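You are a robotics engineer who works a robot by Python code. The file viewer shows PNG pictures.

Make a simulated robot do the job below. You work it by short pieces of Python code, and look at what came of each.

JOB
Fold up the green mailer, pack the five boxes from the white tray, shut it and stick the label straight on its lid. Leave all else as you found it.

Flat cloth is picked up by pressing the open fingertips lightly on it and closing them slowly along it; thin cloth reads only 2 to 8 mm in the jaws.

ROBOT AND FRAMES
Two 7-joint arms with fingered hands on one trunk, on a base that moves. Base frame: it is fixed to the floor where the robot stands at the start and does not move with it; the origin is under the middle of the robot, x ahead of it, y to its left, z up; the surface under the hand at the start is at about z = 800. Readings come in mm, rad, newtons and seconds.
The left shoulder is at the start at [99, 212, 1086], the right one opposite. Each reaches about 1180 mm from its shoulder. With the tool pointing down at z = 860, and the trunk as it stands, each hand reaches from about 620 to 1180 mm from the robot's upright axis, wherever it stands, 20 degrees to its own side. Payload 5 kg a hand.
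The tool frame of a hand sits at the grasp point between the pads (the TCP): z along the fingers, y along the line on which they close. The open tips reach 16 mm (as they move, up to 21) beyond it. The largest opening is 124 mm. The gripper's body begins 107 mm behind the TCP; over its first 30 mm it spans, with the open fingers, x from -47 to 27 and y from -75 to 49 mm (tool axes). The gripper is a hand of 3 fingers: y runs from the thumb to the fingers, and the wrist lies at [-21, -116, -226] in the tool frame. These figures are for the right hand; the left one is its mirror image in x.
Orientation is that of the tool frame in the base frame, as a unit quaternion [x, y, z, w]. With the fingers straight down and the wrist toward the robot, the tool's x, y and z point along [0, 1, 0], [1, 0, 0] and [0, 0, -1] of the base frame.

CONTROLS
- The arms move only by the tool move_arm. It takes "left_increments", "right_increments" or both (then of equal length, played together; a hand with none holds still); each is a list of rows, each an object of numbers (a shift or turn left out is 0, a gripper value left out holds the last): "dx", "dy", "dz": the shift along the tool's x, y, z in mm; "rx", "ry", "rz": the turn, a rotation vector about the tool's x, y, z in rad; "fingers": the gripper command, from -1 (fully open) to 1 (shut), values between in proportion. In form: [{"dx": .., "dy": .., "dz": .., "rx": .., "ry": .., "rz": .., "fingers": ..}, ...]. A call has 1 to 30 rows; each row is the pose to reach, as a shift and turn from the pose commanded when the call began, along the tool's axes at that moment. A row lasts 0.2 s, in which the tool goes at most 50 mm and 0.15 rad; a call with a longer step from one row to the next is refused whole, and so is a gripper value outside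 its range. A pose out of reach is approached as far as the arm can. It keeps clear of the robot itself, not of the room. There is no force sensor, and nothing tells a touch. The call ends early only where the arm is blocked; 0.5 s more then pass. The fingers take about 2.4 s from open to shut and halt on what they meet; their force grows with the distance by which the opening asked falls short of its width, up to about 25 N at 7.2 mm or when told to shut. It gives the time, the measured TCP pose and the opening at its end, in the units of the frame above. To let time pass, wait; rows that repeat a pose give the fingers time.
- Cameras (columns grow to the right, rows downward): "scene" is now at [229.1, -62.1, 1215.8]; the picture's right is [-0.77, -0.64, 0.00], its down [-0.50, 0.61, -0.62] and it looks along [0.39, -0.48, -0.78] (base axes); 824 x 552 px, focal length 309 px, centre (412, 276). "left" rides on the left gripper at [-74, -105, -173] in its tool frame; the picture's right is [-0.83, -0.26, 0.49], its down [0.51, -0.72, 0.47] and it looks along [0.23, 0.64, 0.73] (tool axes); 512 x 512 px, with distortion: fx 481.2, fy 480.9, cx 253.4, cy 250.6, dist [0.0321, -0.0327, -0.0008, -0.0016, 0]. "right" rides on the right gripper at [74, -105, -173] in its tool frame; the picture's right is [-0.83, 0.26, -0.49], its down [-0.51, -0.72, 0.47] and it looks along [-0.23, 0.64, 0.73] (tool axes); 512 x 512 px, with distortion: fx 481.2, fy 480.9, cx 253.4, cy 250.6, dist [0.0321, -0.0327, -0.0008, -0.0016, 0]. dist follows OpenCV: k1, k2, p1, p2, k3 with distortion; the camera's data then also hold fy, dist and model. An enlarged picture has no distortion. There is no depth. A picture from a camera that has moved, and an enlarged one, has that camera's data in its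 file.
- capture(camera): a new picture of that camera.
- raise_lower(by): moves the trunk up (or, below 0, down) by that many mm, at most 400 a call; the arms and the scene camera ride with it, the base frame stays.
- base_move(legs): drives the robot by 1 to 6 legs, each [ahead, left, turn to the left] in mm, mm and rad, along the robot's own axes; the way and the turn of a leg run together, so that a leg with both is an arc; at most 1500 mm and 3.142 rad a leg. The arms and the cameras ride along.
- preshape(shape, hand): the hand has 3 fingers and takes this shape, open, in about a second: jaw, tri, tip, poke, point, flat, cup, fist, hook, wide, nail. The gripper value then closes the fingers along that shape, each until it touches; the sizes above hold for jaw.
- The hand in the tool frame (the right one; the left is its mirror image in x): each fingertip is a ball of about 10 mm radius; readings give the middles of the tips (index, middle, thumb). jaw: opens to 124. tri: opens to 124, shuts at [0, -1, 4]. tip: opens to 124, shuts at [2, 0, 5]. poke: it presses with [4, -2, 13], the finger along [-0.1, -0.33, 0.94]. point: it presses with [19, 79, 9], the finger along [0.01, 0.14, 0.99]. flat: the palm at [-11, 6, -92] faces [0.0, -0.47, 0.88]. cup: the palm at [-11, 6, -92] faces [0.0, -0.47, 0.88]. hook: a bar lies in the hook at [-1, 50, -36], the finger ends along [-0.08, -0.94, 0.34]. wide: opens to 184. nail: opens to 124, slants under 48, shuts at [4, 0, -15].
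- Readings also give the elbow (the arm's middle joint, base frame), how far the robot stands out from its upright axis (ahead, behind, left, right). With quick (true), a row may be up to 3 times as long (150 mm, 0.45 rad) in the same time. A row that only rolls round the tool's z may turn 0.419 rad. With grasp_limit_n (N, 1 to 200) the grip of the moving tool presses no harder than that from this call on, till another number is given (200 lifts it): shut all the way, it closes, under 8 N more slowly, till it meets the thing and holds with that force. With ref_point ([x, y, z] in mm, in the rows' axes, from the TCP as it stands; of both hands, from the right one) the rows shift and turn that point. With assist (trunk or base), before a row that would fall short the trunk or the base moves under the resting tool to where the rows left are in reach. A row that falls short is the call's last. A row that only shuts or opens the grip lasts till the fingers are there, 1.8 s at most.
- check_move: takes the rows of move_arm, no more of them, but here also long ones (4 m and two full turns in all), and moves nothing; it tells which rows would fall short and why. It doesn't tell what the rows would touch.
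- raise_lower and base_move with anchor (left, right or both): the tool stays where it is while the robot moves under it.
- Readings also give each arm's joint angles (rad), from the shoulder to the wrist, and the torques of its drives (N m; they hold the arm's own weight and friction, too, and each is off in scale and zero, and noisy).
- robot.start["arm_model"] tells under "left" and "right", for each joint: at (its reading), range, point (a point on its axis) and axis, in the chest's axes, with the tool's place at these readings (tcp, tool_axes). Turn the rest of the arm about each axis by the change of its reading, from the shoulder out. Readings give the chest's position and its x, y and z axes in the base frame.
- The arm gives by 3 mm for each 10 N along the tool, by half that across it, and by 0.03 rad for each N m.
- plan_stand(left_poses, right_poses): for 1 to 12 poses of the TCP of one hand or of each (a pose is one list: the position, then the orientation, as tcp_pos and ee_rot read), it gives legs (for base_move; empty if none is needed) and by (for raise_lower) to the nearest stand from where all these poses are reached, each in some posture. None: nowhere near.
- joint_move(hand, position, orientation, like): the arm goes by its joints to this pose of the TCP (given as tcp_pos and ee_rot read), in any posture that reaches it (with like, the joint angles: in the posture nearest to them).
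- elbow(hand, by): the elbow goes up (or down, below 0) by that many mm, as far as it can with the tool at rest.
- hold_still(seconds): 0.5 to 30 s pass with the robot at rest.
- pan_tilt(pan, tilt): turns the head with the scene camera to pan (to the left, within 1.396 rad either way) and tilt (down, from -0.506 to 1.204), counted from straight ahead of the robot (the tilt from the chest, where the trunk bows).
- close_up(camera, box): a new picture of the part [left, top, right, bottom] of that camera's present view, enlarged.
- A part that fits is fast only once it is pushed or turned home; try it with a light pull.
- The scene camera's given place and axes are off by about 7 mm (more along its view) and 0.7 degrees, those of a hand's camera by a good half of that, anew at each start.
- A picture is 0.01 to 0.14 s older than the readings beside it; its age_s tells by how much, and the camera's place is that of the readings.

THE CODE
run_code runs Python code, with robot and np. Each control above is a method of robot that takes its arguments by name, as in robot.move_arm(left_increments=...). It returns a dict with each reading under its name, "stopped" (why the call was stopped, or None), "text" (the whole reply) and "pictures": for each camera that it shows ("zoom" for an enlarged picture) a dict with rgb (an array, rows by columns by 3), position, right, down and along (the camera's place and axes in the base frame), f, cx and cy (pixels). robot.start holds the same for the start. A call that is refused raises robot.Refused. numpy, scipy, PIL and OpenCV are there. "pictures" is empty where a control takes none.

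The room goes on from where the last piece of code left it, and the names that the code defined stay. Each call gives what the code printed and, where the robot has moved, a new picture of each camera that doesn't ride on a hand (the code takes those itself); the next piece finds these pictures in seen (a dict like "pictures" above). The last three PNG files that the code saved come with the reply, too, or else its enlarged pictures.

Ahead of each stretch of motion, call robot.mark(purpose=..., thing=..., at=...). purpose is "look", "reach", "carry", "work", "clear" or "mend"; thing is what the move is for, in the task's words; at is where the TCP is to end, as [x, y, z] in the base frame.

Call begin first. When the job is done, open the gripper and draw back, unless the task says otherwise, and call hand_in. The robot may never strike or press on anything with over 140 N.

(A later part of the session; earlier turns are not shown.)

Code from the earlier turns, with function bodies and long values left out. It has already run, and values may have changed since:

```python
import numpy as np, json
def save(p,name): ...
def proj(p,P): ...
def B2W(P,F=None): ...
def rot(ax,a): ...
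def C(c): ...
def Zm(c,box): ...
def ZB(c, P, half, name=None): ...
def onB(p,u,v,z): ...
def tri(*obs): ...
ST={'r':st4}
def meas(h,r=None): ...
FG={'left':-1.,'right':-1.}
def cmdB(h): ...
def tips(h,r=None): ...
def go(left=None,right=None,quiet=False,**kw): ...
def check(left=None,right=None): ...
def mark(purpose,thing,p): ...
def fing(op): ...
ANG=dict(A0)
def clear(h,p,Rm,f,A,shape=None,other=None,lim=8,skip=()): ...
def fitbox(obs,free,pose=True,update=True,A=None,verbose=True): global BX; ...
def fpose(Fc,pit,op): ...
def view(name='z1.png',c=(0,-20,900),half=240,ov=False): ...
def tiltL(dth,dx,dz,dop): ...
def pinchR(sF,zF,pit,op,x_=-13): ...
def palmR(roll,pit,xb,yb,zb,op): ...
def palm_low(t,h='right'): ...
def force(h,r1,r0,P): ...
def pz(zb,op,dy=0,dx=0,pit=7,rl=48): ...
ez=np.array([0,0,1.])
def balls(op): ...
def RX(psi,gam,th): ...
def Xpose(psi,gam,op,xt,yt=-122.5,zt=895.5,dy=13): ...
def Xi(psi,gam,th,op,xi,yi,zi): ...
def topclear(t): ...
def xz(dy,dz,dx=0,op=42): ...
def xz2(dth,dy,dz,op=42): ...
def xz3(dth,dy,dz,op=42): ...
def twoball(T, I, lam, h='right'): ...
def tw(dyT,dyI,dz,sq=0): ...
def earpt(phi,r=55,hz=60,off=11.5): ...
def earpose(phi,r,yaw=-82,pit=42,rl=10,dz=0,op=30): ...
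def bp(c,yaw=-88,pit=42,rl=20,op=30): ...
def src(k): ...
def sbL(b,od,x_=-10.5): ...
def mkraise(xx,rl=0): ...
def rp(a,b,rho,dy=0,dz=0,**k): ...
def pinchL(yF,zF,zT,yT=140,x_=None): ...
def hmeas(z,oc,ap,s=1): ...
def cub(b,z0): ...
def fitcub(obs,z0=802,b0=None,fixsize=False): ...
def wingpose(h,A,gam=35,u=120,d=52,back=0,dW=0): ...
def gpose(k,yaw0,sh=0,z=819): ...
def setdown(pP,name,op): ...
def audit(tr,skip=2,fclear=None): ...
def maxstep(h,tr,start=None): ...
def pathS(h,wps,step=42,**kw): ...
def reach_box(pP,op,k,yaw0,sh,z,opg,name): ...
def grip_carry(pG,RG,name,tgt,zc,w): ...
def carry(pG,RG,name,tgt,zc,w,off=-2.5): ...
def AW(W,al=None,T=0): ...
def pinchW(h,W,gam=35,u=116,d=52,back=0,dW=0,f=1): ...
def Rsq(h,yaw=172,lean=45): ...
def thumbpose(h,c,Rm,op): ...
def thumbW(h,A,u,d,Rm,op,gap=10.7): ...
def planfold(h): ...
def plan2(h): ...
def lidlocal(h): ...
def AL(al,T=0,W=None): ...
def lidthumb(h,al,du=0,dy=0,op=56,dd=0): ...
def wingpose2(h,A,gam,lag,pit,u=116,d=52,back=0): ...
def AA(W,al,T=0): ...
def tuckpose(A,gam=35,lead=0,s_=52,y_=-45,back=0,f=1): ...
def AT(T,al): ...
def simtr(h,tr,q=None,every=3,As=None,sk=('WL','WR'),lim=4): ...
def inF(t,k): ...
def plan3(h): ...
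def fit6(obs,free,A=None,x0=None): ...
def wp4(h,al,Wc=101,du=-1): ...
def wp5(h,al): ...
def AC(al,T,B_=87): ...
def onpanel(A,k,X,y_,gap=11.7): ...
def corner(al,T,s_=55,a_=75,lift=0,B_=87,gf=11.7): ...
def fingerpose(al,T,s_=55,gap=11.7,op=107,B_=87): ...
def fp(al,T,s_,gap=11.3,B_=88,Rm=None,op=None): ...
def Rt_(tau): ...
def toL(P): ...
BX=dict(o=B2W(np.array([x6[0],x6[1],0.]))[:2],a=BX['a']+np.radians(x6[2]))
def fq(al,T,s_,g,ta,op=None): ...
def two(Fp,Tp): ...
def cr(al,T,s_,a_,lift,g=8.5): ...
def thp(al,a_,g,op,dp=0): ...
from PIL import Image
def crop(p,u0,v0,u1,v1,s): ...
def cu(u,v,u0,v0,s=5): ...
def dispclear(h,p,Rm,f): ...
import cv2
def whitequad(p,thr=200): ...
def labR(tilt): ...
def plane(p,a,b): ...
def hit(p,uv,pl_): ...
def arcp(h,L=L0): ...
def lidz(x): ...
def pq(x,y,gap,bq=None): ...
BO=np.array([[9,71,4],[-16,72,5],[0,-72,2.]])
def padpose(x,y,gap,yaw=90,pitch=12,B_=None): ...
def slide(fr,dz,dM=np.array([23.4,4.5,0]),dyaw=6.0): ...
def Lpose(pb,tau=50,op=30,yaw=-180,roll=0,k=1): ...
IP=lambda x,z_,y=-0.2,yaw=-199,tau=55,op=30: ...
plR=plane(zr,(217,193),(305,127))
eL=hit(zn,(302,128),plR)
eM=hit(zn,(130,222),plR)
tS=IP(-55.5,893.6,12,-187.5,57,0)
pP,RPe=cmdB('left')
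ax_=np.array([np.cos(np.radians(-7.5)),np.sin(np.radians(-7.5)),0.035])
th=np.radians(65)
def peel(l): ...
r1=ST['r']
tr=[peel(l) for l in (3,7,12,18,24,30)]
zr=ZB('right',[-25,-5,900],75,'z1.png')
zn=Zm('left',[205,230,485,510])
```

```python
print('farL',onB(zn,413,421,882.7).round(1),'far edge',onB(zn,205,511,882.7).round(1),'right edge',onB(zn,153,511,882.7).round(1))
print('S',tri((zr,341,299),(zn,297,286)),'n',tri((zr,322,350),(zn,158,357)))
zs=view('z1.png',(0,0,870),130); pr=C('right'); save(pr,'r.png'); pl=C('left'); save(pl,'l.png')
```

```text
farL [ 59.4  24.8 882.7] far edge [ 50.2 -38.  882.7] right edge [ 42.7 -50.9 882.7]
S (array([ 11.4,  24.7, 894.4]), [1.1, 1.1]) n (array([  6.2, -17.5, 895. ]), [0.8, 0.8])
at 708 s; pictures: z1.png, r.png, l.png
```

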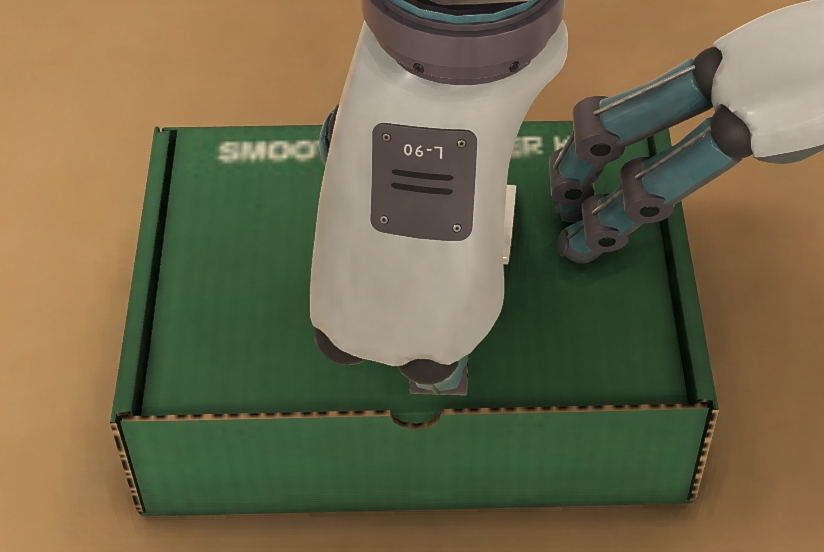

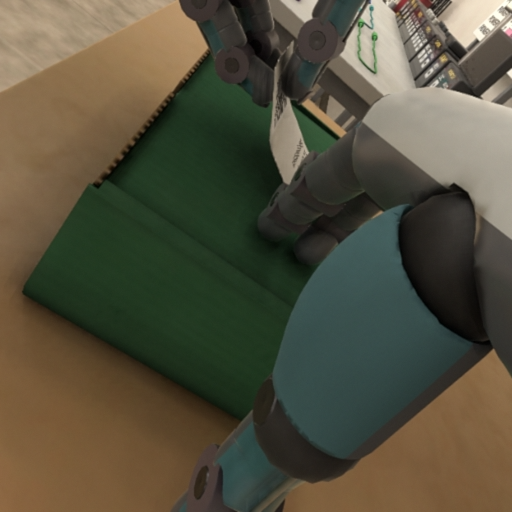

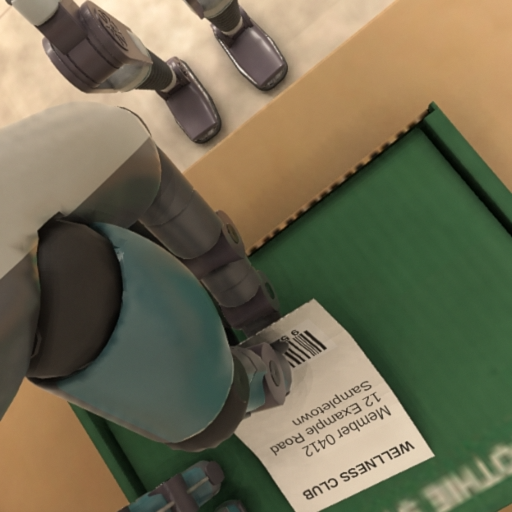

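```python
obs=[(zs,'SL',(-85.3,209.5),(111,423)),(zs,'SL',(-85.3,128.5),(139,513)),(zs,'SR',(-85.3,-209.5),(719,411)),(zs,'SR',(-85.3,-128.5),(694,501)),(zs,'SL',(85.3,209.5),(154,130)),
     (pr,'SR',(-85.3,-128.5),(22,291)),(pl,'SL',(-85.3,209.5),(433,102))]
Bold=dict(BX); fitbox(obs,[],A=ANG)
e1=onB(zn,413,421,882.7); e2=onB(zn,205,511,882.7); yawL=np.degrees(np.arctan2(-(e1-e2)[0],(e1-e2)[1])); print(e1.round(1),e2.round(1),yawL)
print('L cam box lines: front',[onB(pl,u,v,881.5).round(1) for u,v in [(250,248),(425,112)]],'left wall outer',[onB(pl,u,v,883).round(1) for u,v in [(433,102),(511,193)]])
pm,Rm=meas('left'); pc,Rc=cmdB('left'); print(pm.round(1),pc.round(1),np.degrees(np.arctan2(Rc[1,2],Rc[0,2])),tips('right').round(1))
```

```text
pose [4.9 0.4] -1.42 from start [25.3  7.9] 1.93 {} res [0.8 1.3 2.3 1.5 1.7 0.9 2.7]
[ 53.9  25.7 882.7] [ 46.2 -37.3 882.7] -6.922446180118352
L cam box lines: front [array([-82.5,  14.5, 881.5]), array([-82. , 124.6, 881.5])] left wall outer [array([-83.2, 129.9, 883. ]), array([-27.1, 130. , 883. ])]
[-3.770e+01  3.000e-01  9.313e+02] [-3.830e+01 -7.000e-01  9.309e+02] -6.084132120870347 [[  -1.5  -78.2  890.7]
 [  23.4  -77.1  892.1]
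 [  10.2 -219.5  862.2]]
at 708 s; pictures: none, as the robot has not moved
```

```python
def Lp(x,z_,dyaw,dtau,y=-0.7): 
    Rz=rot([0,0,1],np.radians(dyaw)); a_=Rz@Rc[:,0]; return (np.array([x,y,z_]),rot(a_,np.radians(-dtau))@Rz@Rc,1)
t=Lp(-34,905,6.9,-5); print('tau',np.degrees(np.arcsin(-t[1][2,2])),np.degrees(np.arcsin(-Rc[2,2])))
sg=1 if np.degrees(np.arcsin(-t[1][2,2]))<56 else -1
tr=[Lp(x,z_,dy_,sg*dt) for x,z_,dy_,dt in [(-36.5,934,1.5,-1),(-34,936,4,-2.5),(-31.5,935,6.2,-4),(-30.5,931,6.9,-5),(-31.5,924,6.9,-5),(-33,917,6.9,-5),(-34,910,6.9,-5),(-34.5,906,6.9,-5)]]
print('tau',np.degrees(np.arcsin(-tr[-1][1][2,2])),clear('left',*tr[-1],ANG,lim=8))
mark('mend','label',tr[-1][0]); go(left=tr)
zr=ZB('right',[-25,-5,890],70,'z1.png'); zn=Zm('left',[215,240,485,510]); save(zn,'z2.png'); pl=C('left'); save(pl,'l.png')
```

```text
tau 52.00000000000001 57.00000000000001
tau 52.00000000000001 {'i2-lid': 6, 'm2-lid': 6}
L tcp [-3.410e+01 -3.000e-01  9.056e+02] err [ 0.4  0.4 -0.4] rot err [-0.002  0.005 -0.002] open 0.1 elbow [-121.  404. 1263.]
   tips [[-37.5, 7.4, 898.2], [-37.2, -14.8, 898.3], [-24.8, 0.8, 908.5]] q [1.934, 0.51, -1.831, 2.014, -1.73, 1.333, 1.571]
at 713 s; pictures: scene, z1.png, z2.png, l.png
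```

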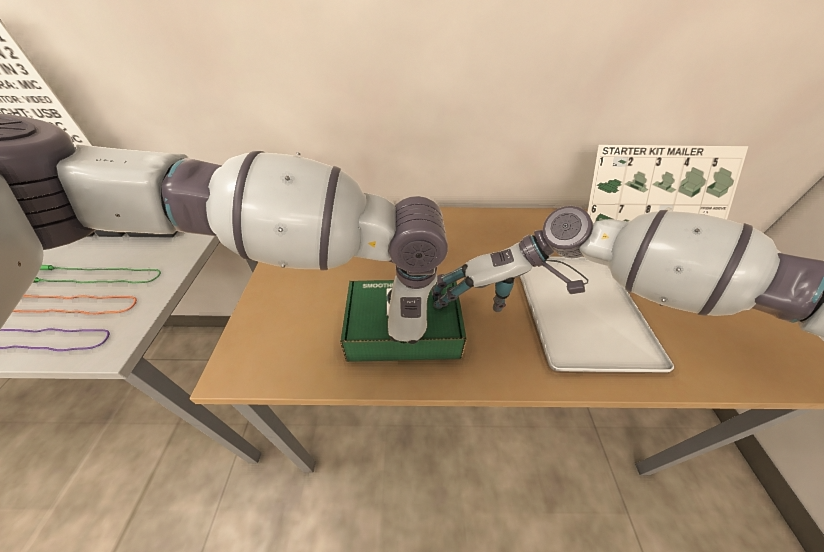

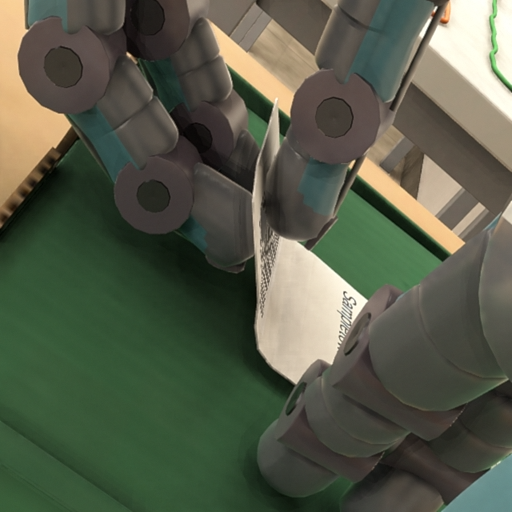

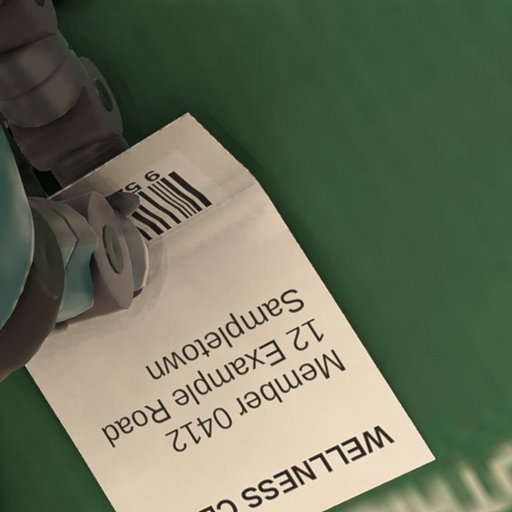

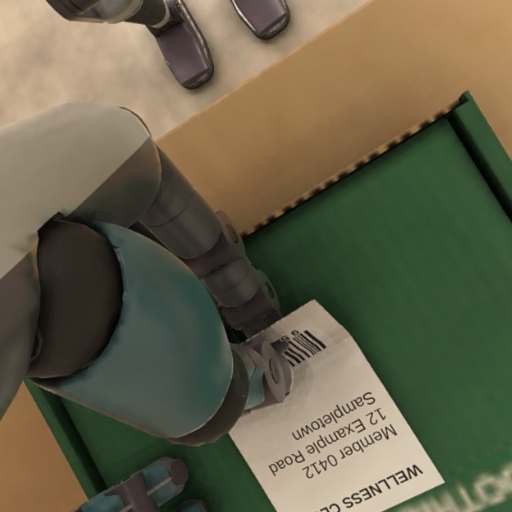

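```python
def onlid(p,u,v,d=0.8):
    X=onB(p,u,v,882)
    for _ in range(3): X=onB(p,u,v,lidz(X[0])+d)
    return X
le=np.array([onlid(zn,u,v) for u,v in [(300,250),(368,355),(435,459)]]); re=np.array([onlid(zn,u,v) for u,v in [(26,364),(115,511)]]); fe=np.array([onlid(zn,u,v) for u,v in [(435,459),(326,511)]])
print(le.round(1),re.round(1),fe.round(1))
print('yaw left',np.degrees(np.arctan2(*(le[2]-le[1])[[1,0]])),'right',np.degrees(np.arctan2(*(re[1]-re[0])[[1,0]])),'far',np.degrees(np.arctan2(-(fe[0]-fe[1])[0],(fe[0]-fe[1])[1])))
print('box front',[onB(pl,u,v,881.5).round(1) for u,v in [(243,234),(457,103)]],'left wall',[onB(pl,u,v,883).round(1) for u,v in [(468,92),(511,155)]],'right wall outer',[onB(pl,u,v,883).round(1) for u,v in [(25,386),(85,490)]])
```

```text
[[  2.4  35.6 881.8]
 [ 30.9  37.  882.8]
 [ 58.4  38.3 883.7]] [[ -2.6 -41.  881.6]
 [ 40.  -38.9 883.1]] [[ 58.4  38.3 883.7]
 [ 59.7   9.3 883.8]]
yaw left 2.647222304137416 right 2.841033266581246 far 2.6466746215752583
box front [array([-81.7,  15.6, 881.5]), array([-81.4, 123.6, 881.5])] left wall [array([-82.8, 129. , 883. ]), array([-51.5, 130.1, 883. ])] right wall outer [array([ -73. , -130.1,  883. ]), array([  -9.4, -128.3,  883. ])]
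at 713 s; pictures: none, as the robot has not moved
```

```python
def topview(p,z0=882.0,x0=-100,x1=100,y0=-145,y1=145,s=3,name='t.png',grid=True):
    xs=np.arange(x1,x0,-1/s); ys=np.arange(y1,y0,-1/s); X,Y=np.meshgrid(xs,ys,indexing='ij')
    P=np.c_[X.ravel(),Y.ravel(),np.full(X.size,z0)]; uv=proj(p,B2W(P)).reshape(X.shape+(2,)).astype(np.float32)
    im=cv2.remap(p['rgb'],uv[...,0],uv[...,1],cv2.INTER_CUBIC)
    if grid:
        for x in (-84.5,0,57.5,87.3): i=int(round((x1-x)*s)); im[i,::4]=[255,255,0]
        for y in (-130,-38,38,130): j=int(round((y1-y)*s)); im[::4,j]=[255,255,0]
    Image.fromarray(im).save(name); return im
im=topview(pl,name='t.png'); zs=view('z1.png',(0,0,870),130); im=topview(zs,name='t2.png')
```

```text
at 715 s; pictures: t.png, z1.png, t2.png
```

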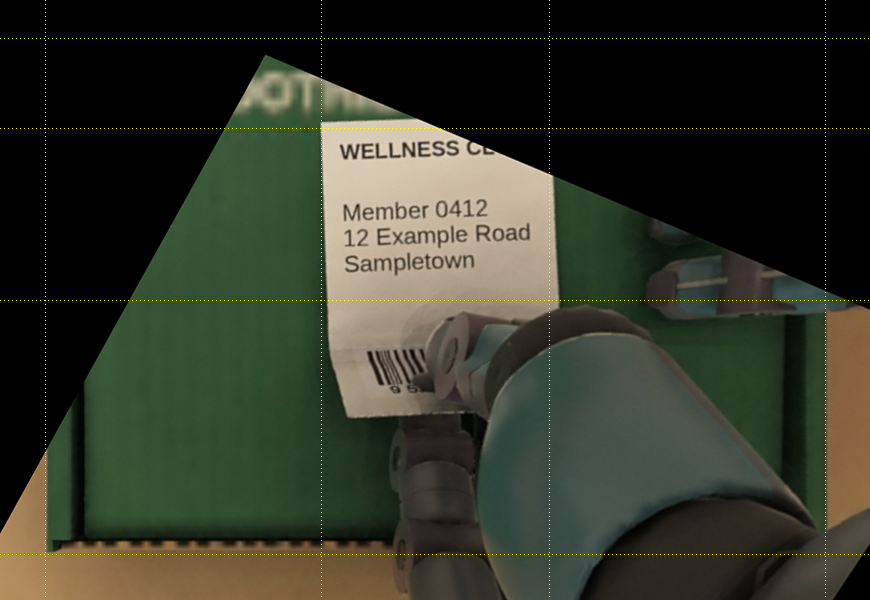

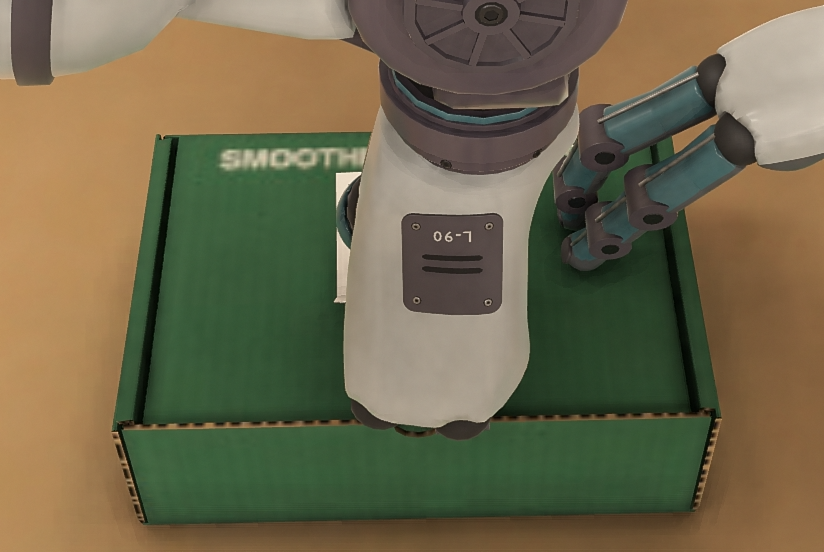

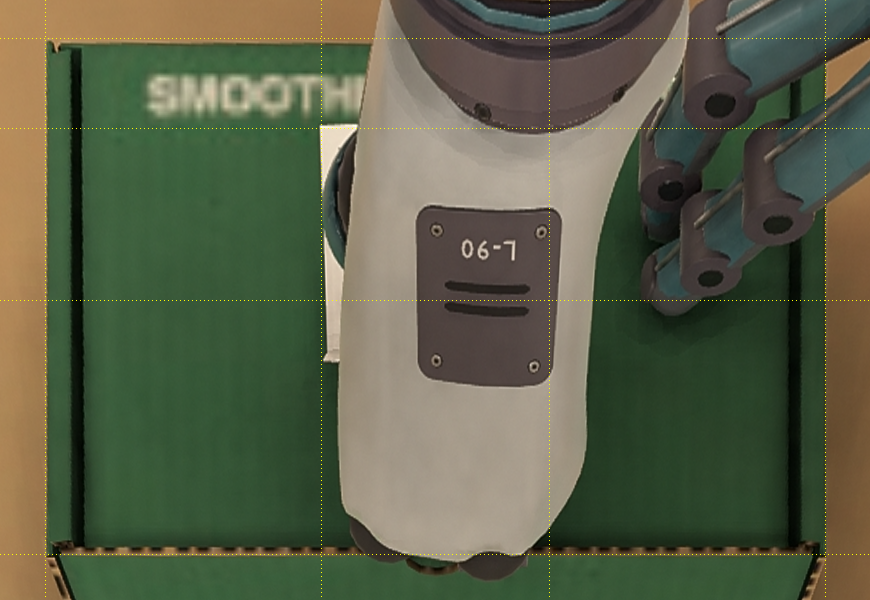

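```python
pc,Rc=cmdB('left'); cen=np.array([20,0,0.])
def Lr(f): 
    Rz=rot([0,0,1],np.radians(-2.5*f)); return (cen+Rz@(pc-cen)+np.array([-1.5*f,0,1.5*np.sin(np.pi*f)]),Rz@Rc,1)
p0,R0=cmdB('right')
RPp=lambda x,y,g: padpose(x,y,g,90,20,np.array([[9.2,71.2,4.2],[-16.3,72,5.0],[0,-73,1.3]]))
tH=RPp(38,-22,7); print((tH[0]+BO@tH[1].T).round(1),clear('right',*RPp(38,-22,-3),ANG,other=Lr(1),lim=14))
trR=[(p0+[0,0,5],R0,-1),(p0+[0,0,12],R0,-1)]+pathS('right',[RPp(28,-52,14),tH],step=15,rstep=0.05,start=(p0+[0,0,12],R0,-1))
n=len(trR); trL=[Lr(np.clip((i-1)/4,0,1)) for i in range(n)]; print(n,[clear('right',*t,ANG,other=l_,lim=7) for t,l_ in zip(trR,trL)])
ck=check(left=trL,right=trR)
if 'every row is in reach' in ck['text']:
    mark('mend','label',trR[-1][0]); go(left=trL,right=trR); r0=ST['r']
    pl=C('left'); topview(pl,name='t.png'); zs=view('z1.png',(0,0,870),130); im=topview(zs,name='t2.png'); pr=C('right'); save(pr,'r.png')
```

```text
[[  25.4  -22.5  899.2]
 [  50.5  -21.7  899.9]
 [  34.3 -157.8  852.6]] {'i2-lid': -3, 'm2-lid': -3}
9 [{'i2-lid': -2, 'm2-lid': -2}, {'i2-lid': 5, 'm2-lid': 5}, {'i2-lid': 7, 'm2-lid': 7}, {}, {}, {}, {}, {}, {}]
check 9 every row is in reach
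left fingertips at the last pose, as now bent (base frame): [[438.0, -316.0, 897.0], [428.0, -339.0, 897.0], [446.0, -327.0, 909.0]]
right fingertips at the last pose, as now bent (base frame): [[488.0, -366.0, 901.0], [512.0, -373.0, 902.0], [455.0, -499.0, 854.0]]
L tcp [-34.7   1.6 904.6] err [ 1.2 -0.  -1.4] rot err [ 0.001  0.006 -0.002] open 0.0 elbow [-124.  409. 1263.]
   tips [[-37.4, 10.7, 895.9], [-38.2, -15.4, 897.7], [-25.3, 2.3, 907.5]] q [1.936, 0.518, -1.834, 2.025, -1.733, 1.333, 1.531]
R tcp [ 34.3 -91.  881.1] err [ 0.1 -0.3  2. ] rot err [ 0.    -0.003 -0.003] open 116.8 elbow [-286. -564. 1148.]
   tips [[25.5, -22.5, 901.0], [50.6, -22.8, 901.1], [33.9, -159.3, 854.9]] q [1.527, 0.883, -1.461, 1.702, -0.953, 0.754, 1.869]
at 724 s; pictures: scene, z1.png, t2.png, r.png
```

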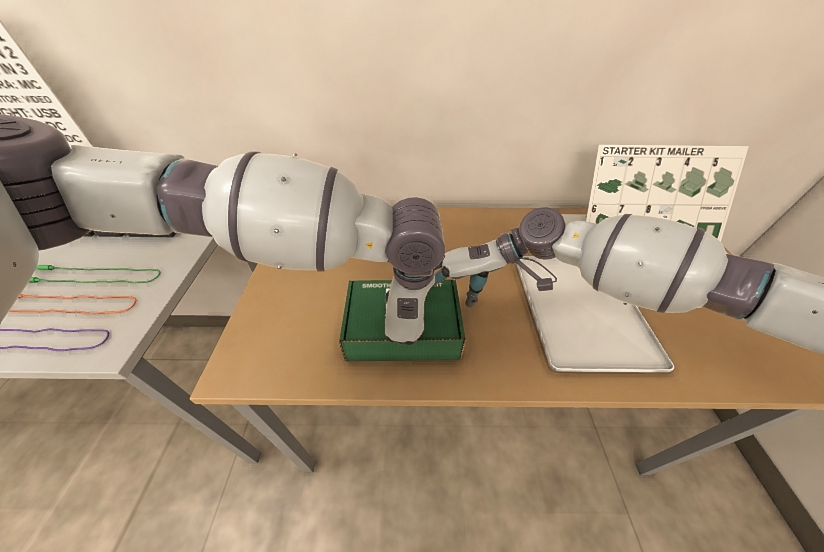

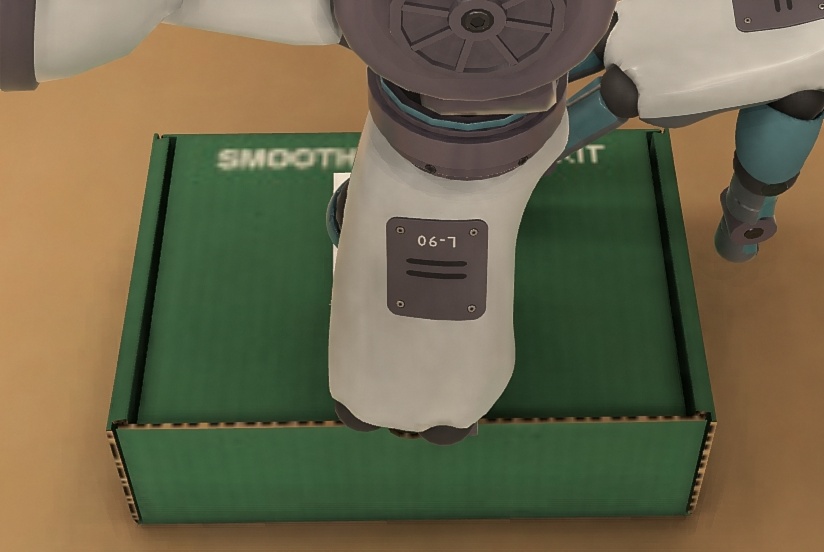

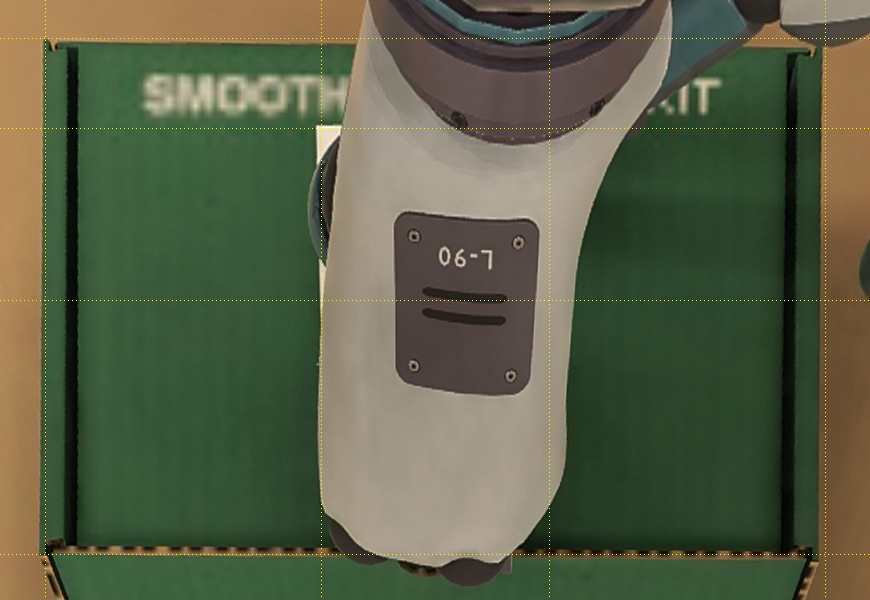

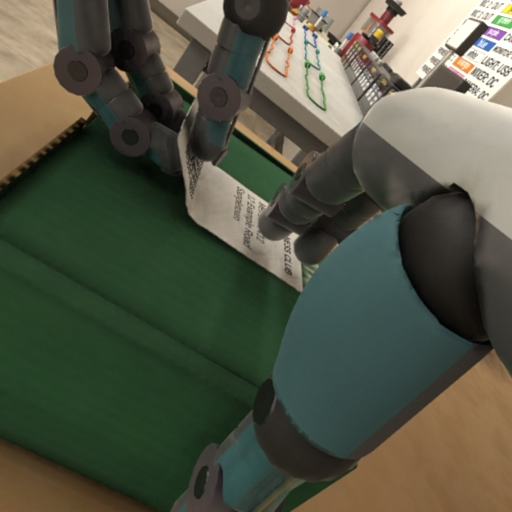

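```python
im=topview(pl,name='t.png',s=4)
def edgefit(im,s,kind,rng,guess,half=8,sign=1,x1=100,y1=145,ch=0):
    g=cv2.GaussianBlur(im[...,ch].astype(np.float32),(0,0),1.0); pts_=[]
    for a in np.arange(*rng):
        if kind=='v':  # edge along x at y=guess
            i=int((x1-a)*s); j0=int((y1-guess-half)*s); pr_=np.diff(g[i,j0:j0+int(2*half*s)])*sign
        else:
            j=int((y1-a)*s); i0=int((x1-guess-half)*s); pr_=np.diff(g[i0:i0+int(2*half*s),j])*sign
        k=pr_.argmax()
        if 0<k<len(pr_)-1:
            d=0.5*(pr_[k-1]-pr_[k+1])/(pr_[k-1]-2*pr_[k]+pr_[k+1]-1e-9); pts_.append((a,guess+half-(k+0.5+d)/s))
    pts_=np.array(pts_); c=np.polyfit(pts_[:,0],pts_[:,1],1)
    for _ in range(3):
        e=np.abs(np.polyval(c,pts_[:,0])-pts_[:,1]); m=e<max(0.25,np.percentile(e,70)); c=np.polyfit(pts_[m,0],pts_[m,1],1)
    return round(float(np.degrees(np.arctan(c[0]))*(1 if kind=='v' else -1)),2),round(float(np.polyval(c,np.mean(rng[:2]))),1)
im=topview(pl,name='t0.png',s=4,grid=False)
print('label left',edgefit(im,4,'v',(0,55,1),38,5,1),'far',edgefit(im,4,'h',(12,35,1),58.5,3,1),'front wall',edgefit(im,4,'h',(25,115,1),-80.5,3,1),'lid left',edgefit(im,4,'v',(-75,-40,1),118,3,1,ch=1),'right wall outer',edgefit(im,4,'v',(-60,-10,1),-129,3,1))
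im2=topview(zs,name='t0.png',s=4,grid=False); print('scene: front',edgefit(im2,4,'h',(-115,115,1),-82,3,1),'back',edgefit(im2,4,'h',(30,115,1),85,3,-1),'left',edgefit(im2,4,'v',(-75,75,1),130,3,-1))
Image.fromarray(topview(pl,name='t.png',s=4)).save('t.png')
```

```text
label left (1.54, 38.9) far (1.35, 58.1) front wall (-0.42, -81.7) lid left (-0.4, 119.3) right wall outer (-0.45, -127.8)
scene: front (-0.14, -83.2) back (-0.42, 85.8) left (-0.44, 131.3)
at 724 s; pictures: t0.png, t.png
```

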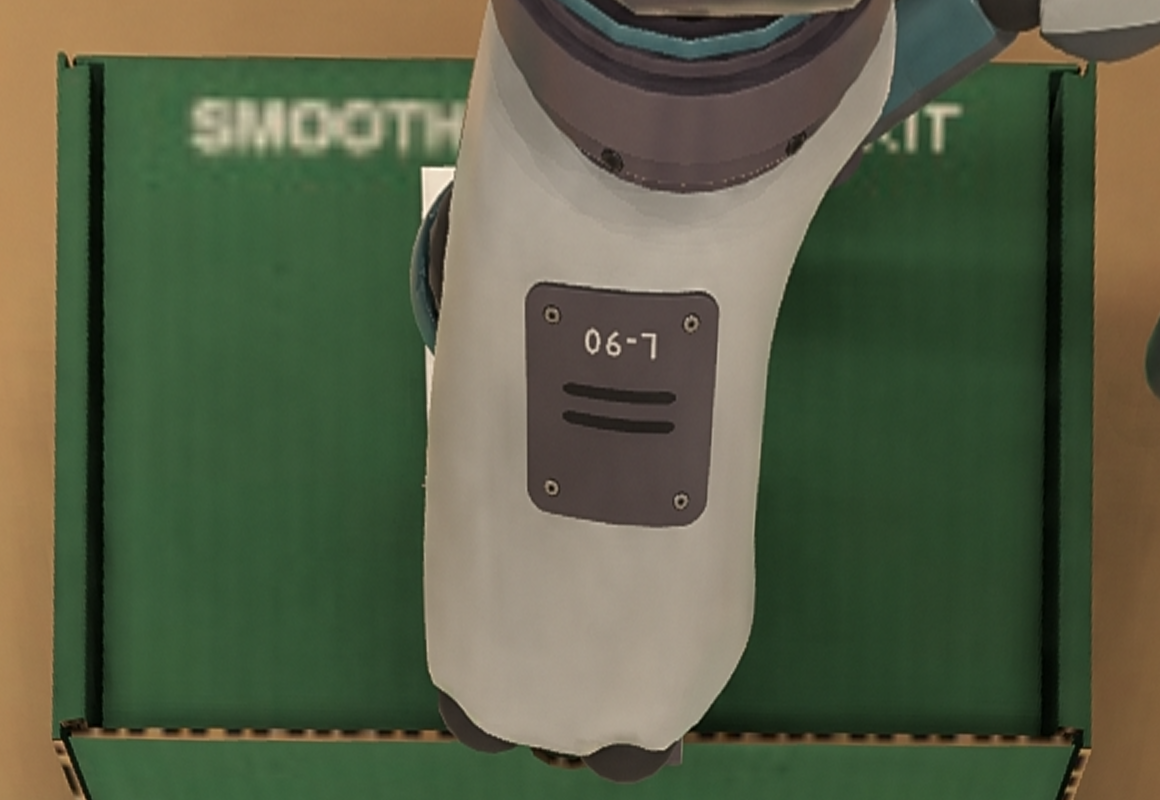

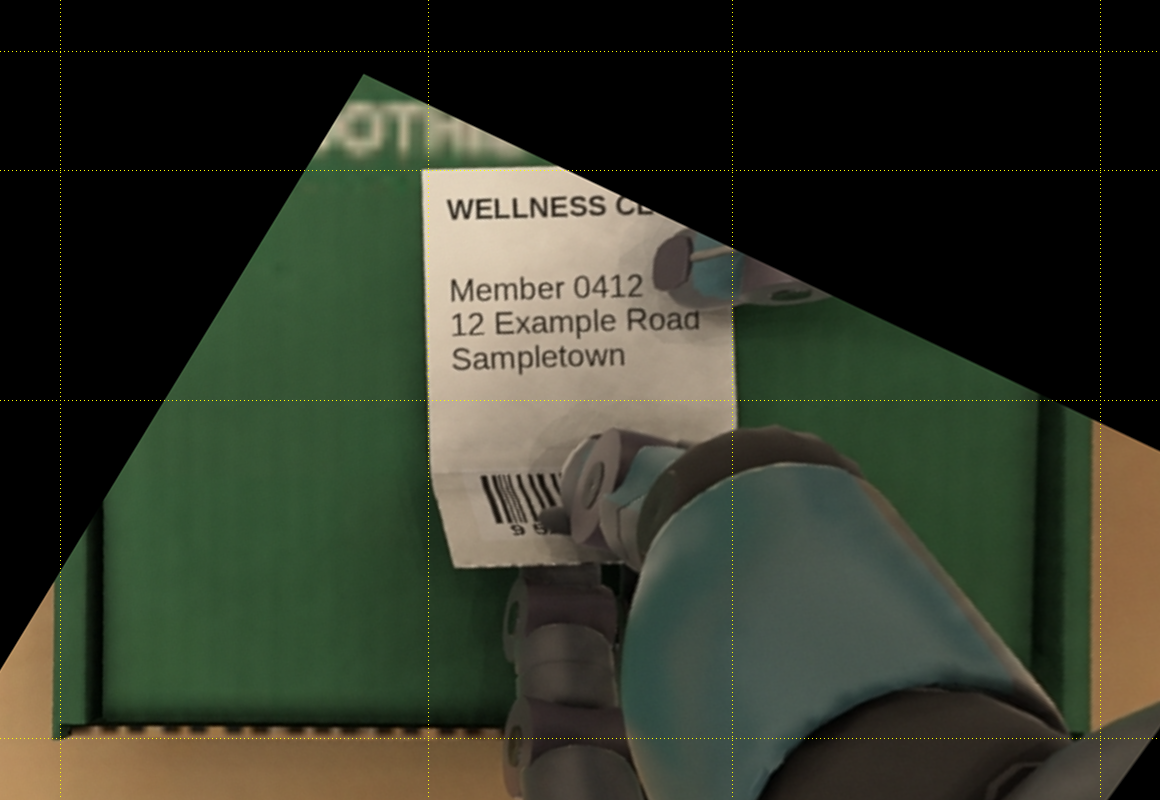

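```python
pc,Rc=cmdB('left'); print(pc.round(1))
def Lq(dx,dz,dyaw,dy): return (pc+np.array([dx,dy,dz]),rot([0,0,1],np.radians(dyaw))@Rc,1)
trL=[Lq(*k) for k in [(0.8,5,0,0),(2,12,-0.3,0),(3,18,-0.8,0.2),(3,18.5,-0.9,0.3),(2,13,-0.8,0.3),(0.8,6,-0.8,0.3),(0,2,-0.8,0.3)]]
mark('mend','label',trL[-1][0]); go(left=trL)
pl=C('left'); im=topview(pl,name='t0.png',s=4,grid=False)
print('label left',edgefit(im,4,'v',(0,55,1),38,5,1),'far',edgefit(im,4,'h',(12,35,1),58.5,4,1),'front wall',edgefit(im,4,'h',(25,115,1),-80.5,3,1),'lid left',edgefit(im,4,'v',(-75,-40,1),118,3,1,ch=1),'right wall outer',edgefit(im,4,'v',(-60,-10,1),-129,3,1))
pr=C('right'); save(pr,'r.png'); topview(pl,name='t.png');
```

```text
[-36.    1.7 906. ]
L tcp [-34.4   4.2 907.9] err [ 1.6  2.3 -0.1] rot err [ 0.     0.005 -0.004] open 0.0 elbow [-122.  410. 1265.]
   tips [[-37.0, 13.4, 899.2], [-38.1, -12.7, 901.0], [-25.0, 4.8, 910.8]] q [1.941, 0.52, -1.838, 2.028, -1.73, 1.332, 1.517]
label left (0.31, 39.4) far (0.01, 59.6) front wall (-0.79, -82.1) lid left (0.12, 120.7) right wall outer (-0.69, -126.4)
at 729 s; pictures: scene, t0.png, r.png, t.png
```

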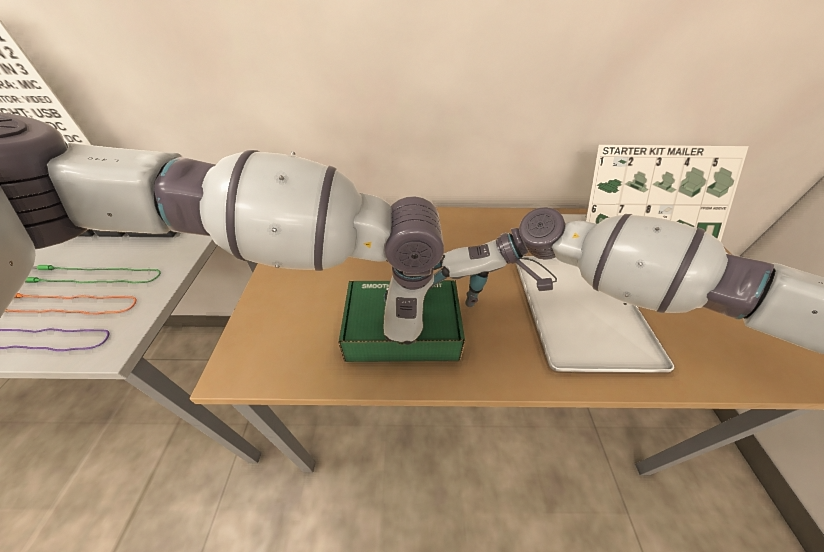

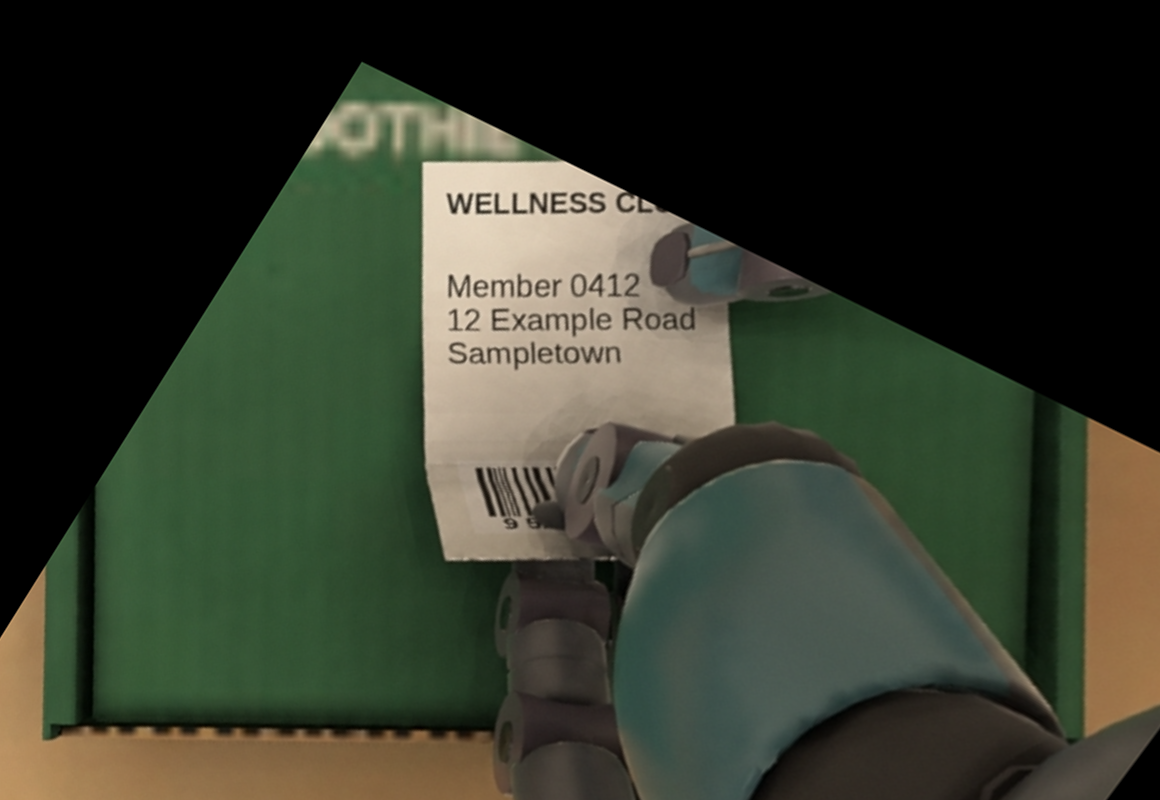

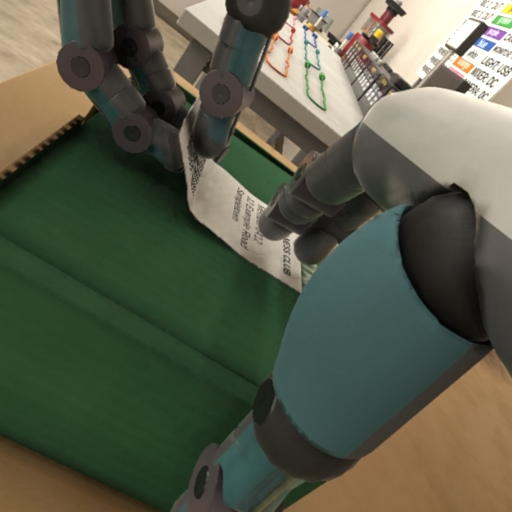

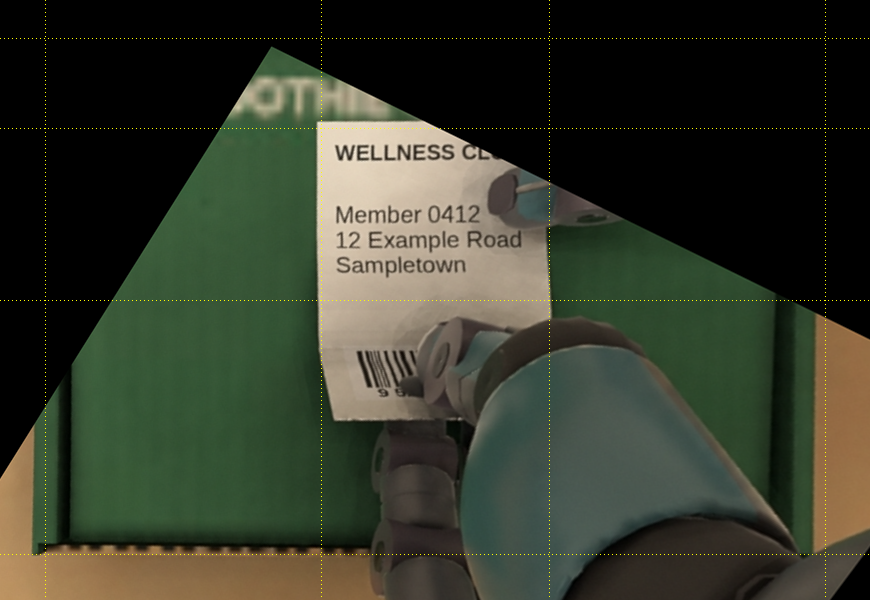

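```python
p0,R0=cmdB('right')
trR=[(p0+[0,0,d],R0,-1) for d in (-4,-8,-11,-13.5,-15)]
mark('work','label',trR[-1][0]); go(right=trR); print(force('right',ST['r'],r0,trR[-1][0])[0],ST['r']['right_fingertips'])
pl=C('left'); topview(pl,name='t0.png')
pc,Rc=cmdB('left'); t0_=ST['r']['time_s']
trL=[(pc,Rc,fing(14)),(pc+[-1,0,2],Rc,fing(20)),(pc+[-3,0,4.5],Rc,fing(27))]
print([clear('left',*t,ANG,other=(*meas('right'),-1),lim=6) for t in trL])
mark('clear','label',trL[-1][0]); go(left=trL,grasp_limit_n=200); print(ST['r']['time_s']-t0_)
pl=C('left'); topview(pl,name='t.png'); zr=ZB('right',[-15,0,890],70,'z1.png')
```

```text
R tcp [ 33.5 -90.2 870.3] err [-0.7  0.5  6.2] rot err [ 0.015 -0.007 -0.005] open 116.8 elbow [-286. -560. 1139.]
   tips [[24.5, -21.0, 892.6], [50.0, -20.9, 893.2], [33.0, -158.1, 843.0]] q [1.497, 0.876, -1.447, 1.682, -0.937, 0.749, 1.829]
[-0.2  1.1 -7.3] [[9.4, 72.6, 3.2], [-16.1, 73.0, 4.3], [0.4, -73.1, 1.3]]
[{'i2-lid': 4, 'm2-lid': 4}, {'m1-F': 6, 'i2-lid': 5, 'm2-lid': 5}, {'m1-F': 5, 'i2-lid': 5, 'm2-lid': 5}]
L tcp [-39.2   1.8 911.8] err [-0.2 -0.2 -0.7] rot err [ 0.     0.002 -0.003] open 29.0 elbow [-125.  412. 1269.]
   tips [[-53.4, 11.0, 893.9], [-55.5, -13.9, 893.1], [-18.8, 1.3, 924.6]] q [1.944, 0.52, -1.833, 2.037, -1.726, 1.337, 1.524]
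3.2999999999999545
at 734 s; pictures: scene, t0.png, t.png, z1.png
```

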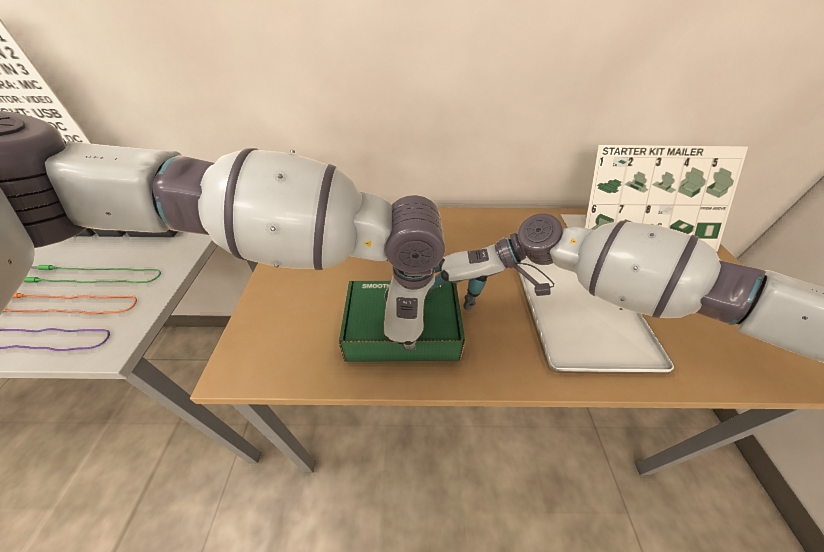

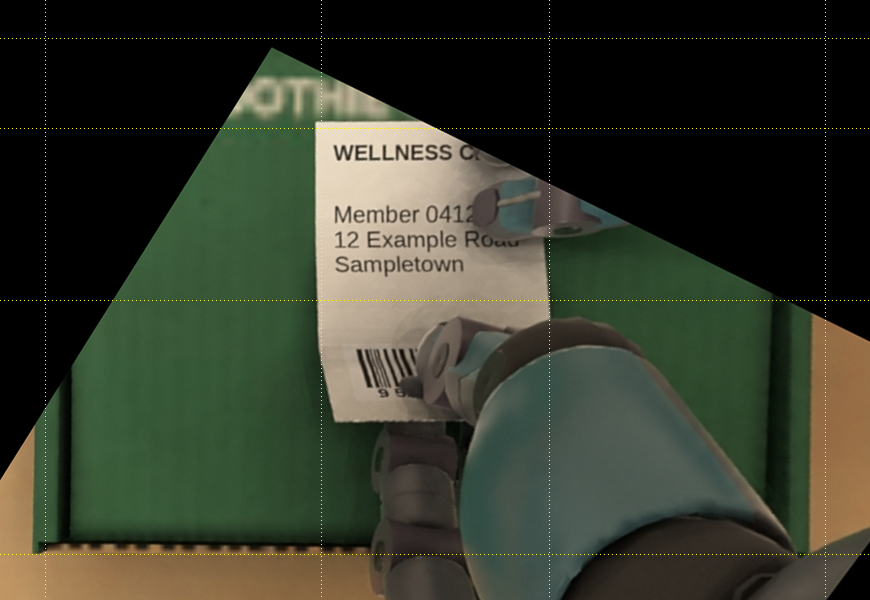

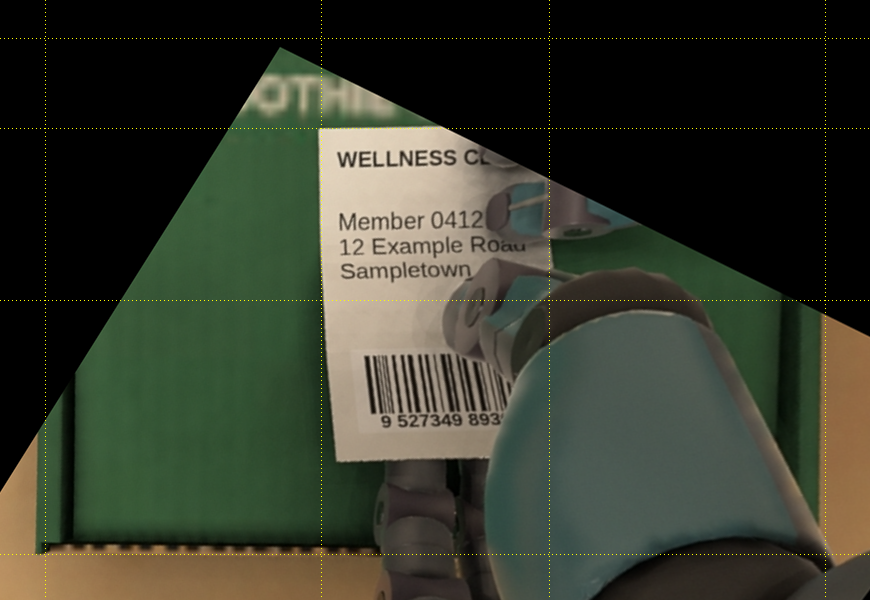

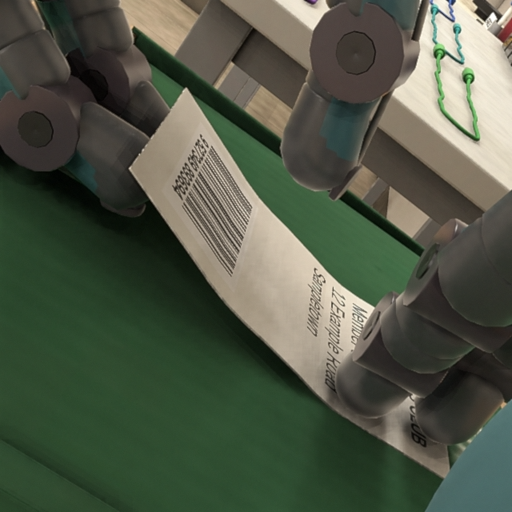

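```python
def labmeas(p,full=False):
    im=topview(p,name='t0.png',s=4,grid=False)
    print('label left',edgefit(im,4,'v',(-50 if full else 15,55,1),38,6,1),'far',edgefit(im,4,'h',(-30 if full else 5,35,1),56.5,4,1),'front wall',edgefit(im,4,'h',(45,115,1),-80.5,3,1))
labmeas(pl)
pc,Rc=cmdB('left')
trL=[(pc+np.array(d),Rc,FG['left']) for d in [(-2,0,0),(-5,0,0),(-8.5,0,0.5),(-12.5,0,1),(-17,0,2),(-23,0,3.5),(-30,0,6)]]
print([clear('left',*t,ANG,lim=4) for t in trL])
mark('clear','label',trL[-1][0]); go(left=trL)
pl=C('left'); labmeas(pl,False); topview(pl,name='t.png'); zr=ZB('right',[-15,0,890],70,'z1.png')
```

```text
label left (0.92, 38.6) far (0.97, 57.6) front wall (-0.74, -81.8)
[{}, {}, {}, {}, {}, {}, {}]
L tcp [-69.9   2.  919.5] err [-0.9  0.   1. ] rot err [0.001 0.001 0.001] open 29.0 elbow [-120.  416. 1272.]
   tips [[-84.0, 11.1, 901.6], [-86.5, -13.9, 902.9], [-49.5, 1.5, 932.4]] q [1.963, 0.525, -1.84, 2.114, -1.733, 1.342, 1.595]
Traceback (most recent call last):
  File "code344", line 9, in <module>
    pl=C('left'); labmeas(pl,False); topview(pl,name='t.png'); zr=ZB('right',[-15,0,890],70,'z1.png')
                  ~~~~~~~^^^^^^^^^^
  File "code344", line 3, in labmeas
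    print('label left',edgefit(im,4,'v',(-50 if full else 15,55,1),38,6,1),'far',edgefit(im,4,'h',(-30 if full else 5,35,1),56.5,4,1),'front wall',edgefit(im,4,'h',(45,115,1),-80.5,3,1))
                                                                                 ~~~~~~~^^^^^^^^^^^^^^^^^^^^^^^^^^^^^^^^^^^^^^^^^^^^^
  File "code341", line 12, in edgefit
    pts_=np.array(pts_); c=np.polyfit(pts_[:,0],pts_[:,1],1)
                                      ~~~~^^^^^
IndexError: too many indices for array: array is 1-dimensional, but 2 were indexed
at 736 s; pictures: scene, t0.png
```

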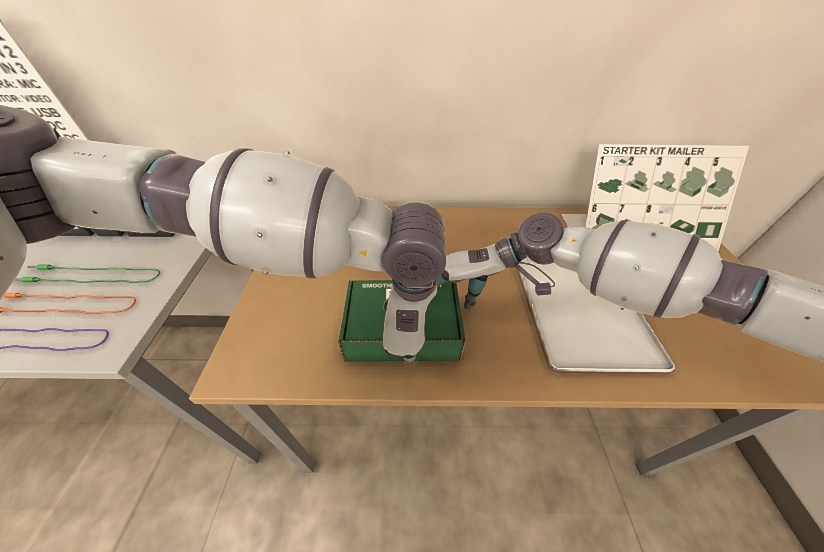

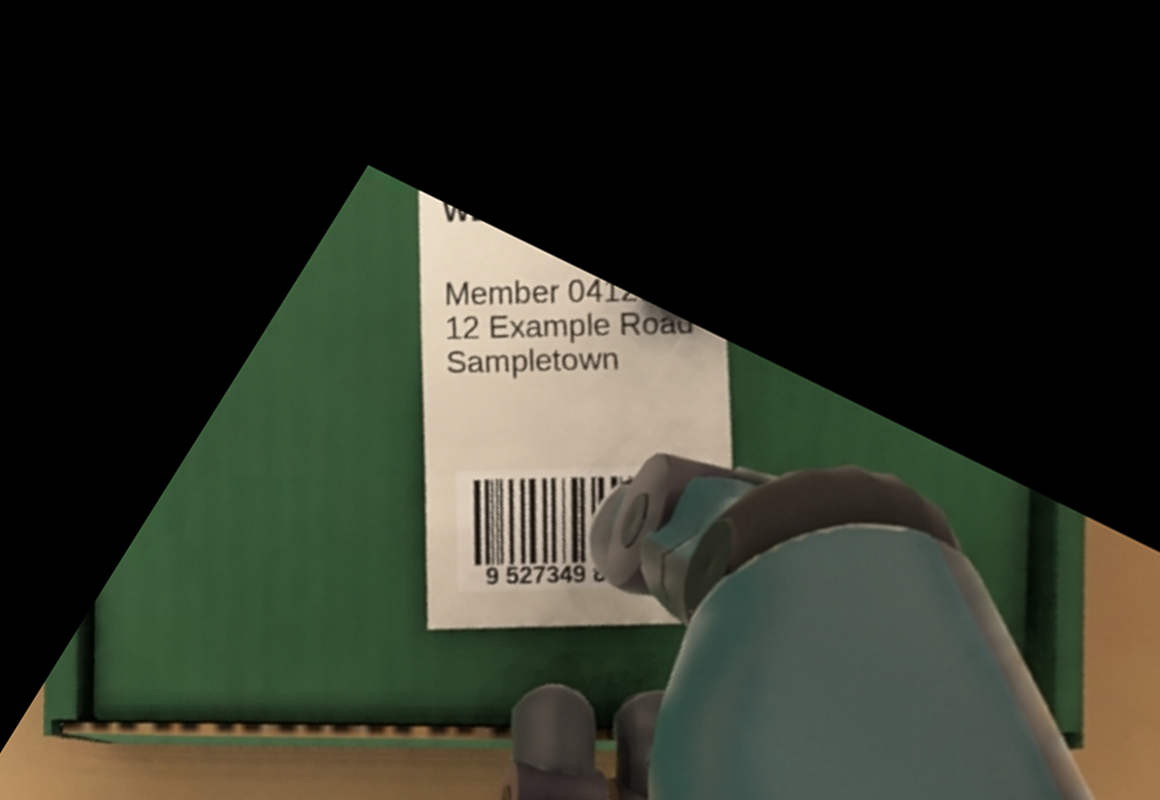

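```python
pl=C('left'); im=topview(pl,name='t0.png',s=4,grid=False)
print('label left',edgefit(im,4,'v',(-52,48,1),39,5,1),'near',edgefit(im,4,'h',(-18,35,1),-57,4,-1),'front wall',edgefit(im,4,'h',(25,115,1),-80.5,3,1),'right wall',edgefit(im,4,'v',(-75,-35,1),-126,3,1))
zr=ZB('right',[-15,0,885],65,'z1.png'); zn=Zm('left',[230,310,430,510]); save(zn,'z2.png')
```

```text
label left (1.3, 39.3) near (1.34, -56.5) front wall (-0.56, -81.2) right wall (-0.53, -125.9)
at 736 s; pictures: t0.png, z1.png, z2.png
```

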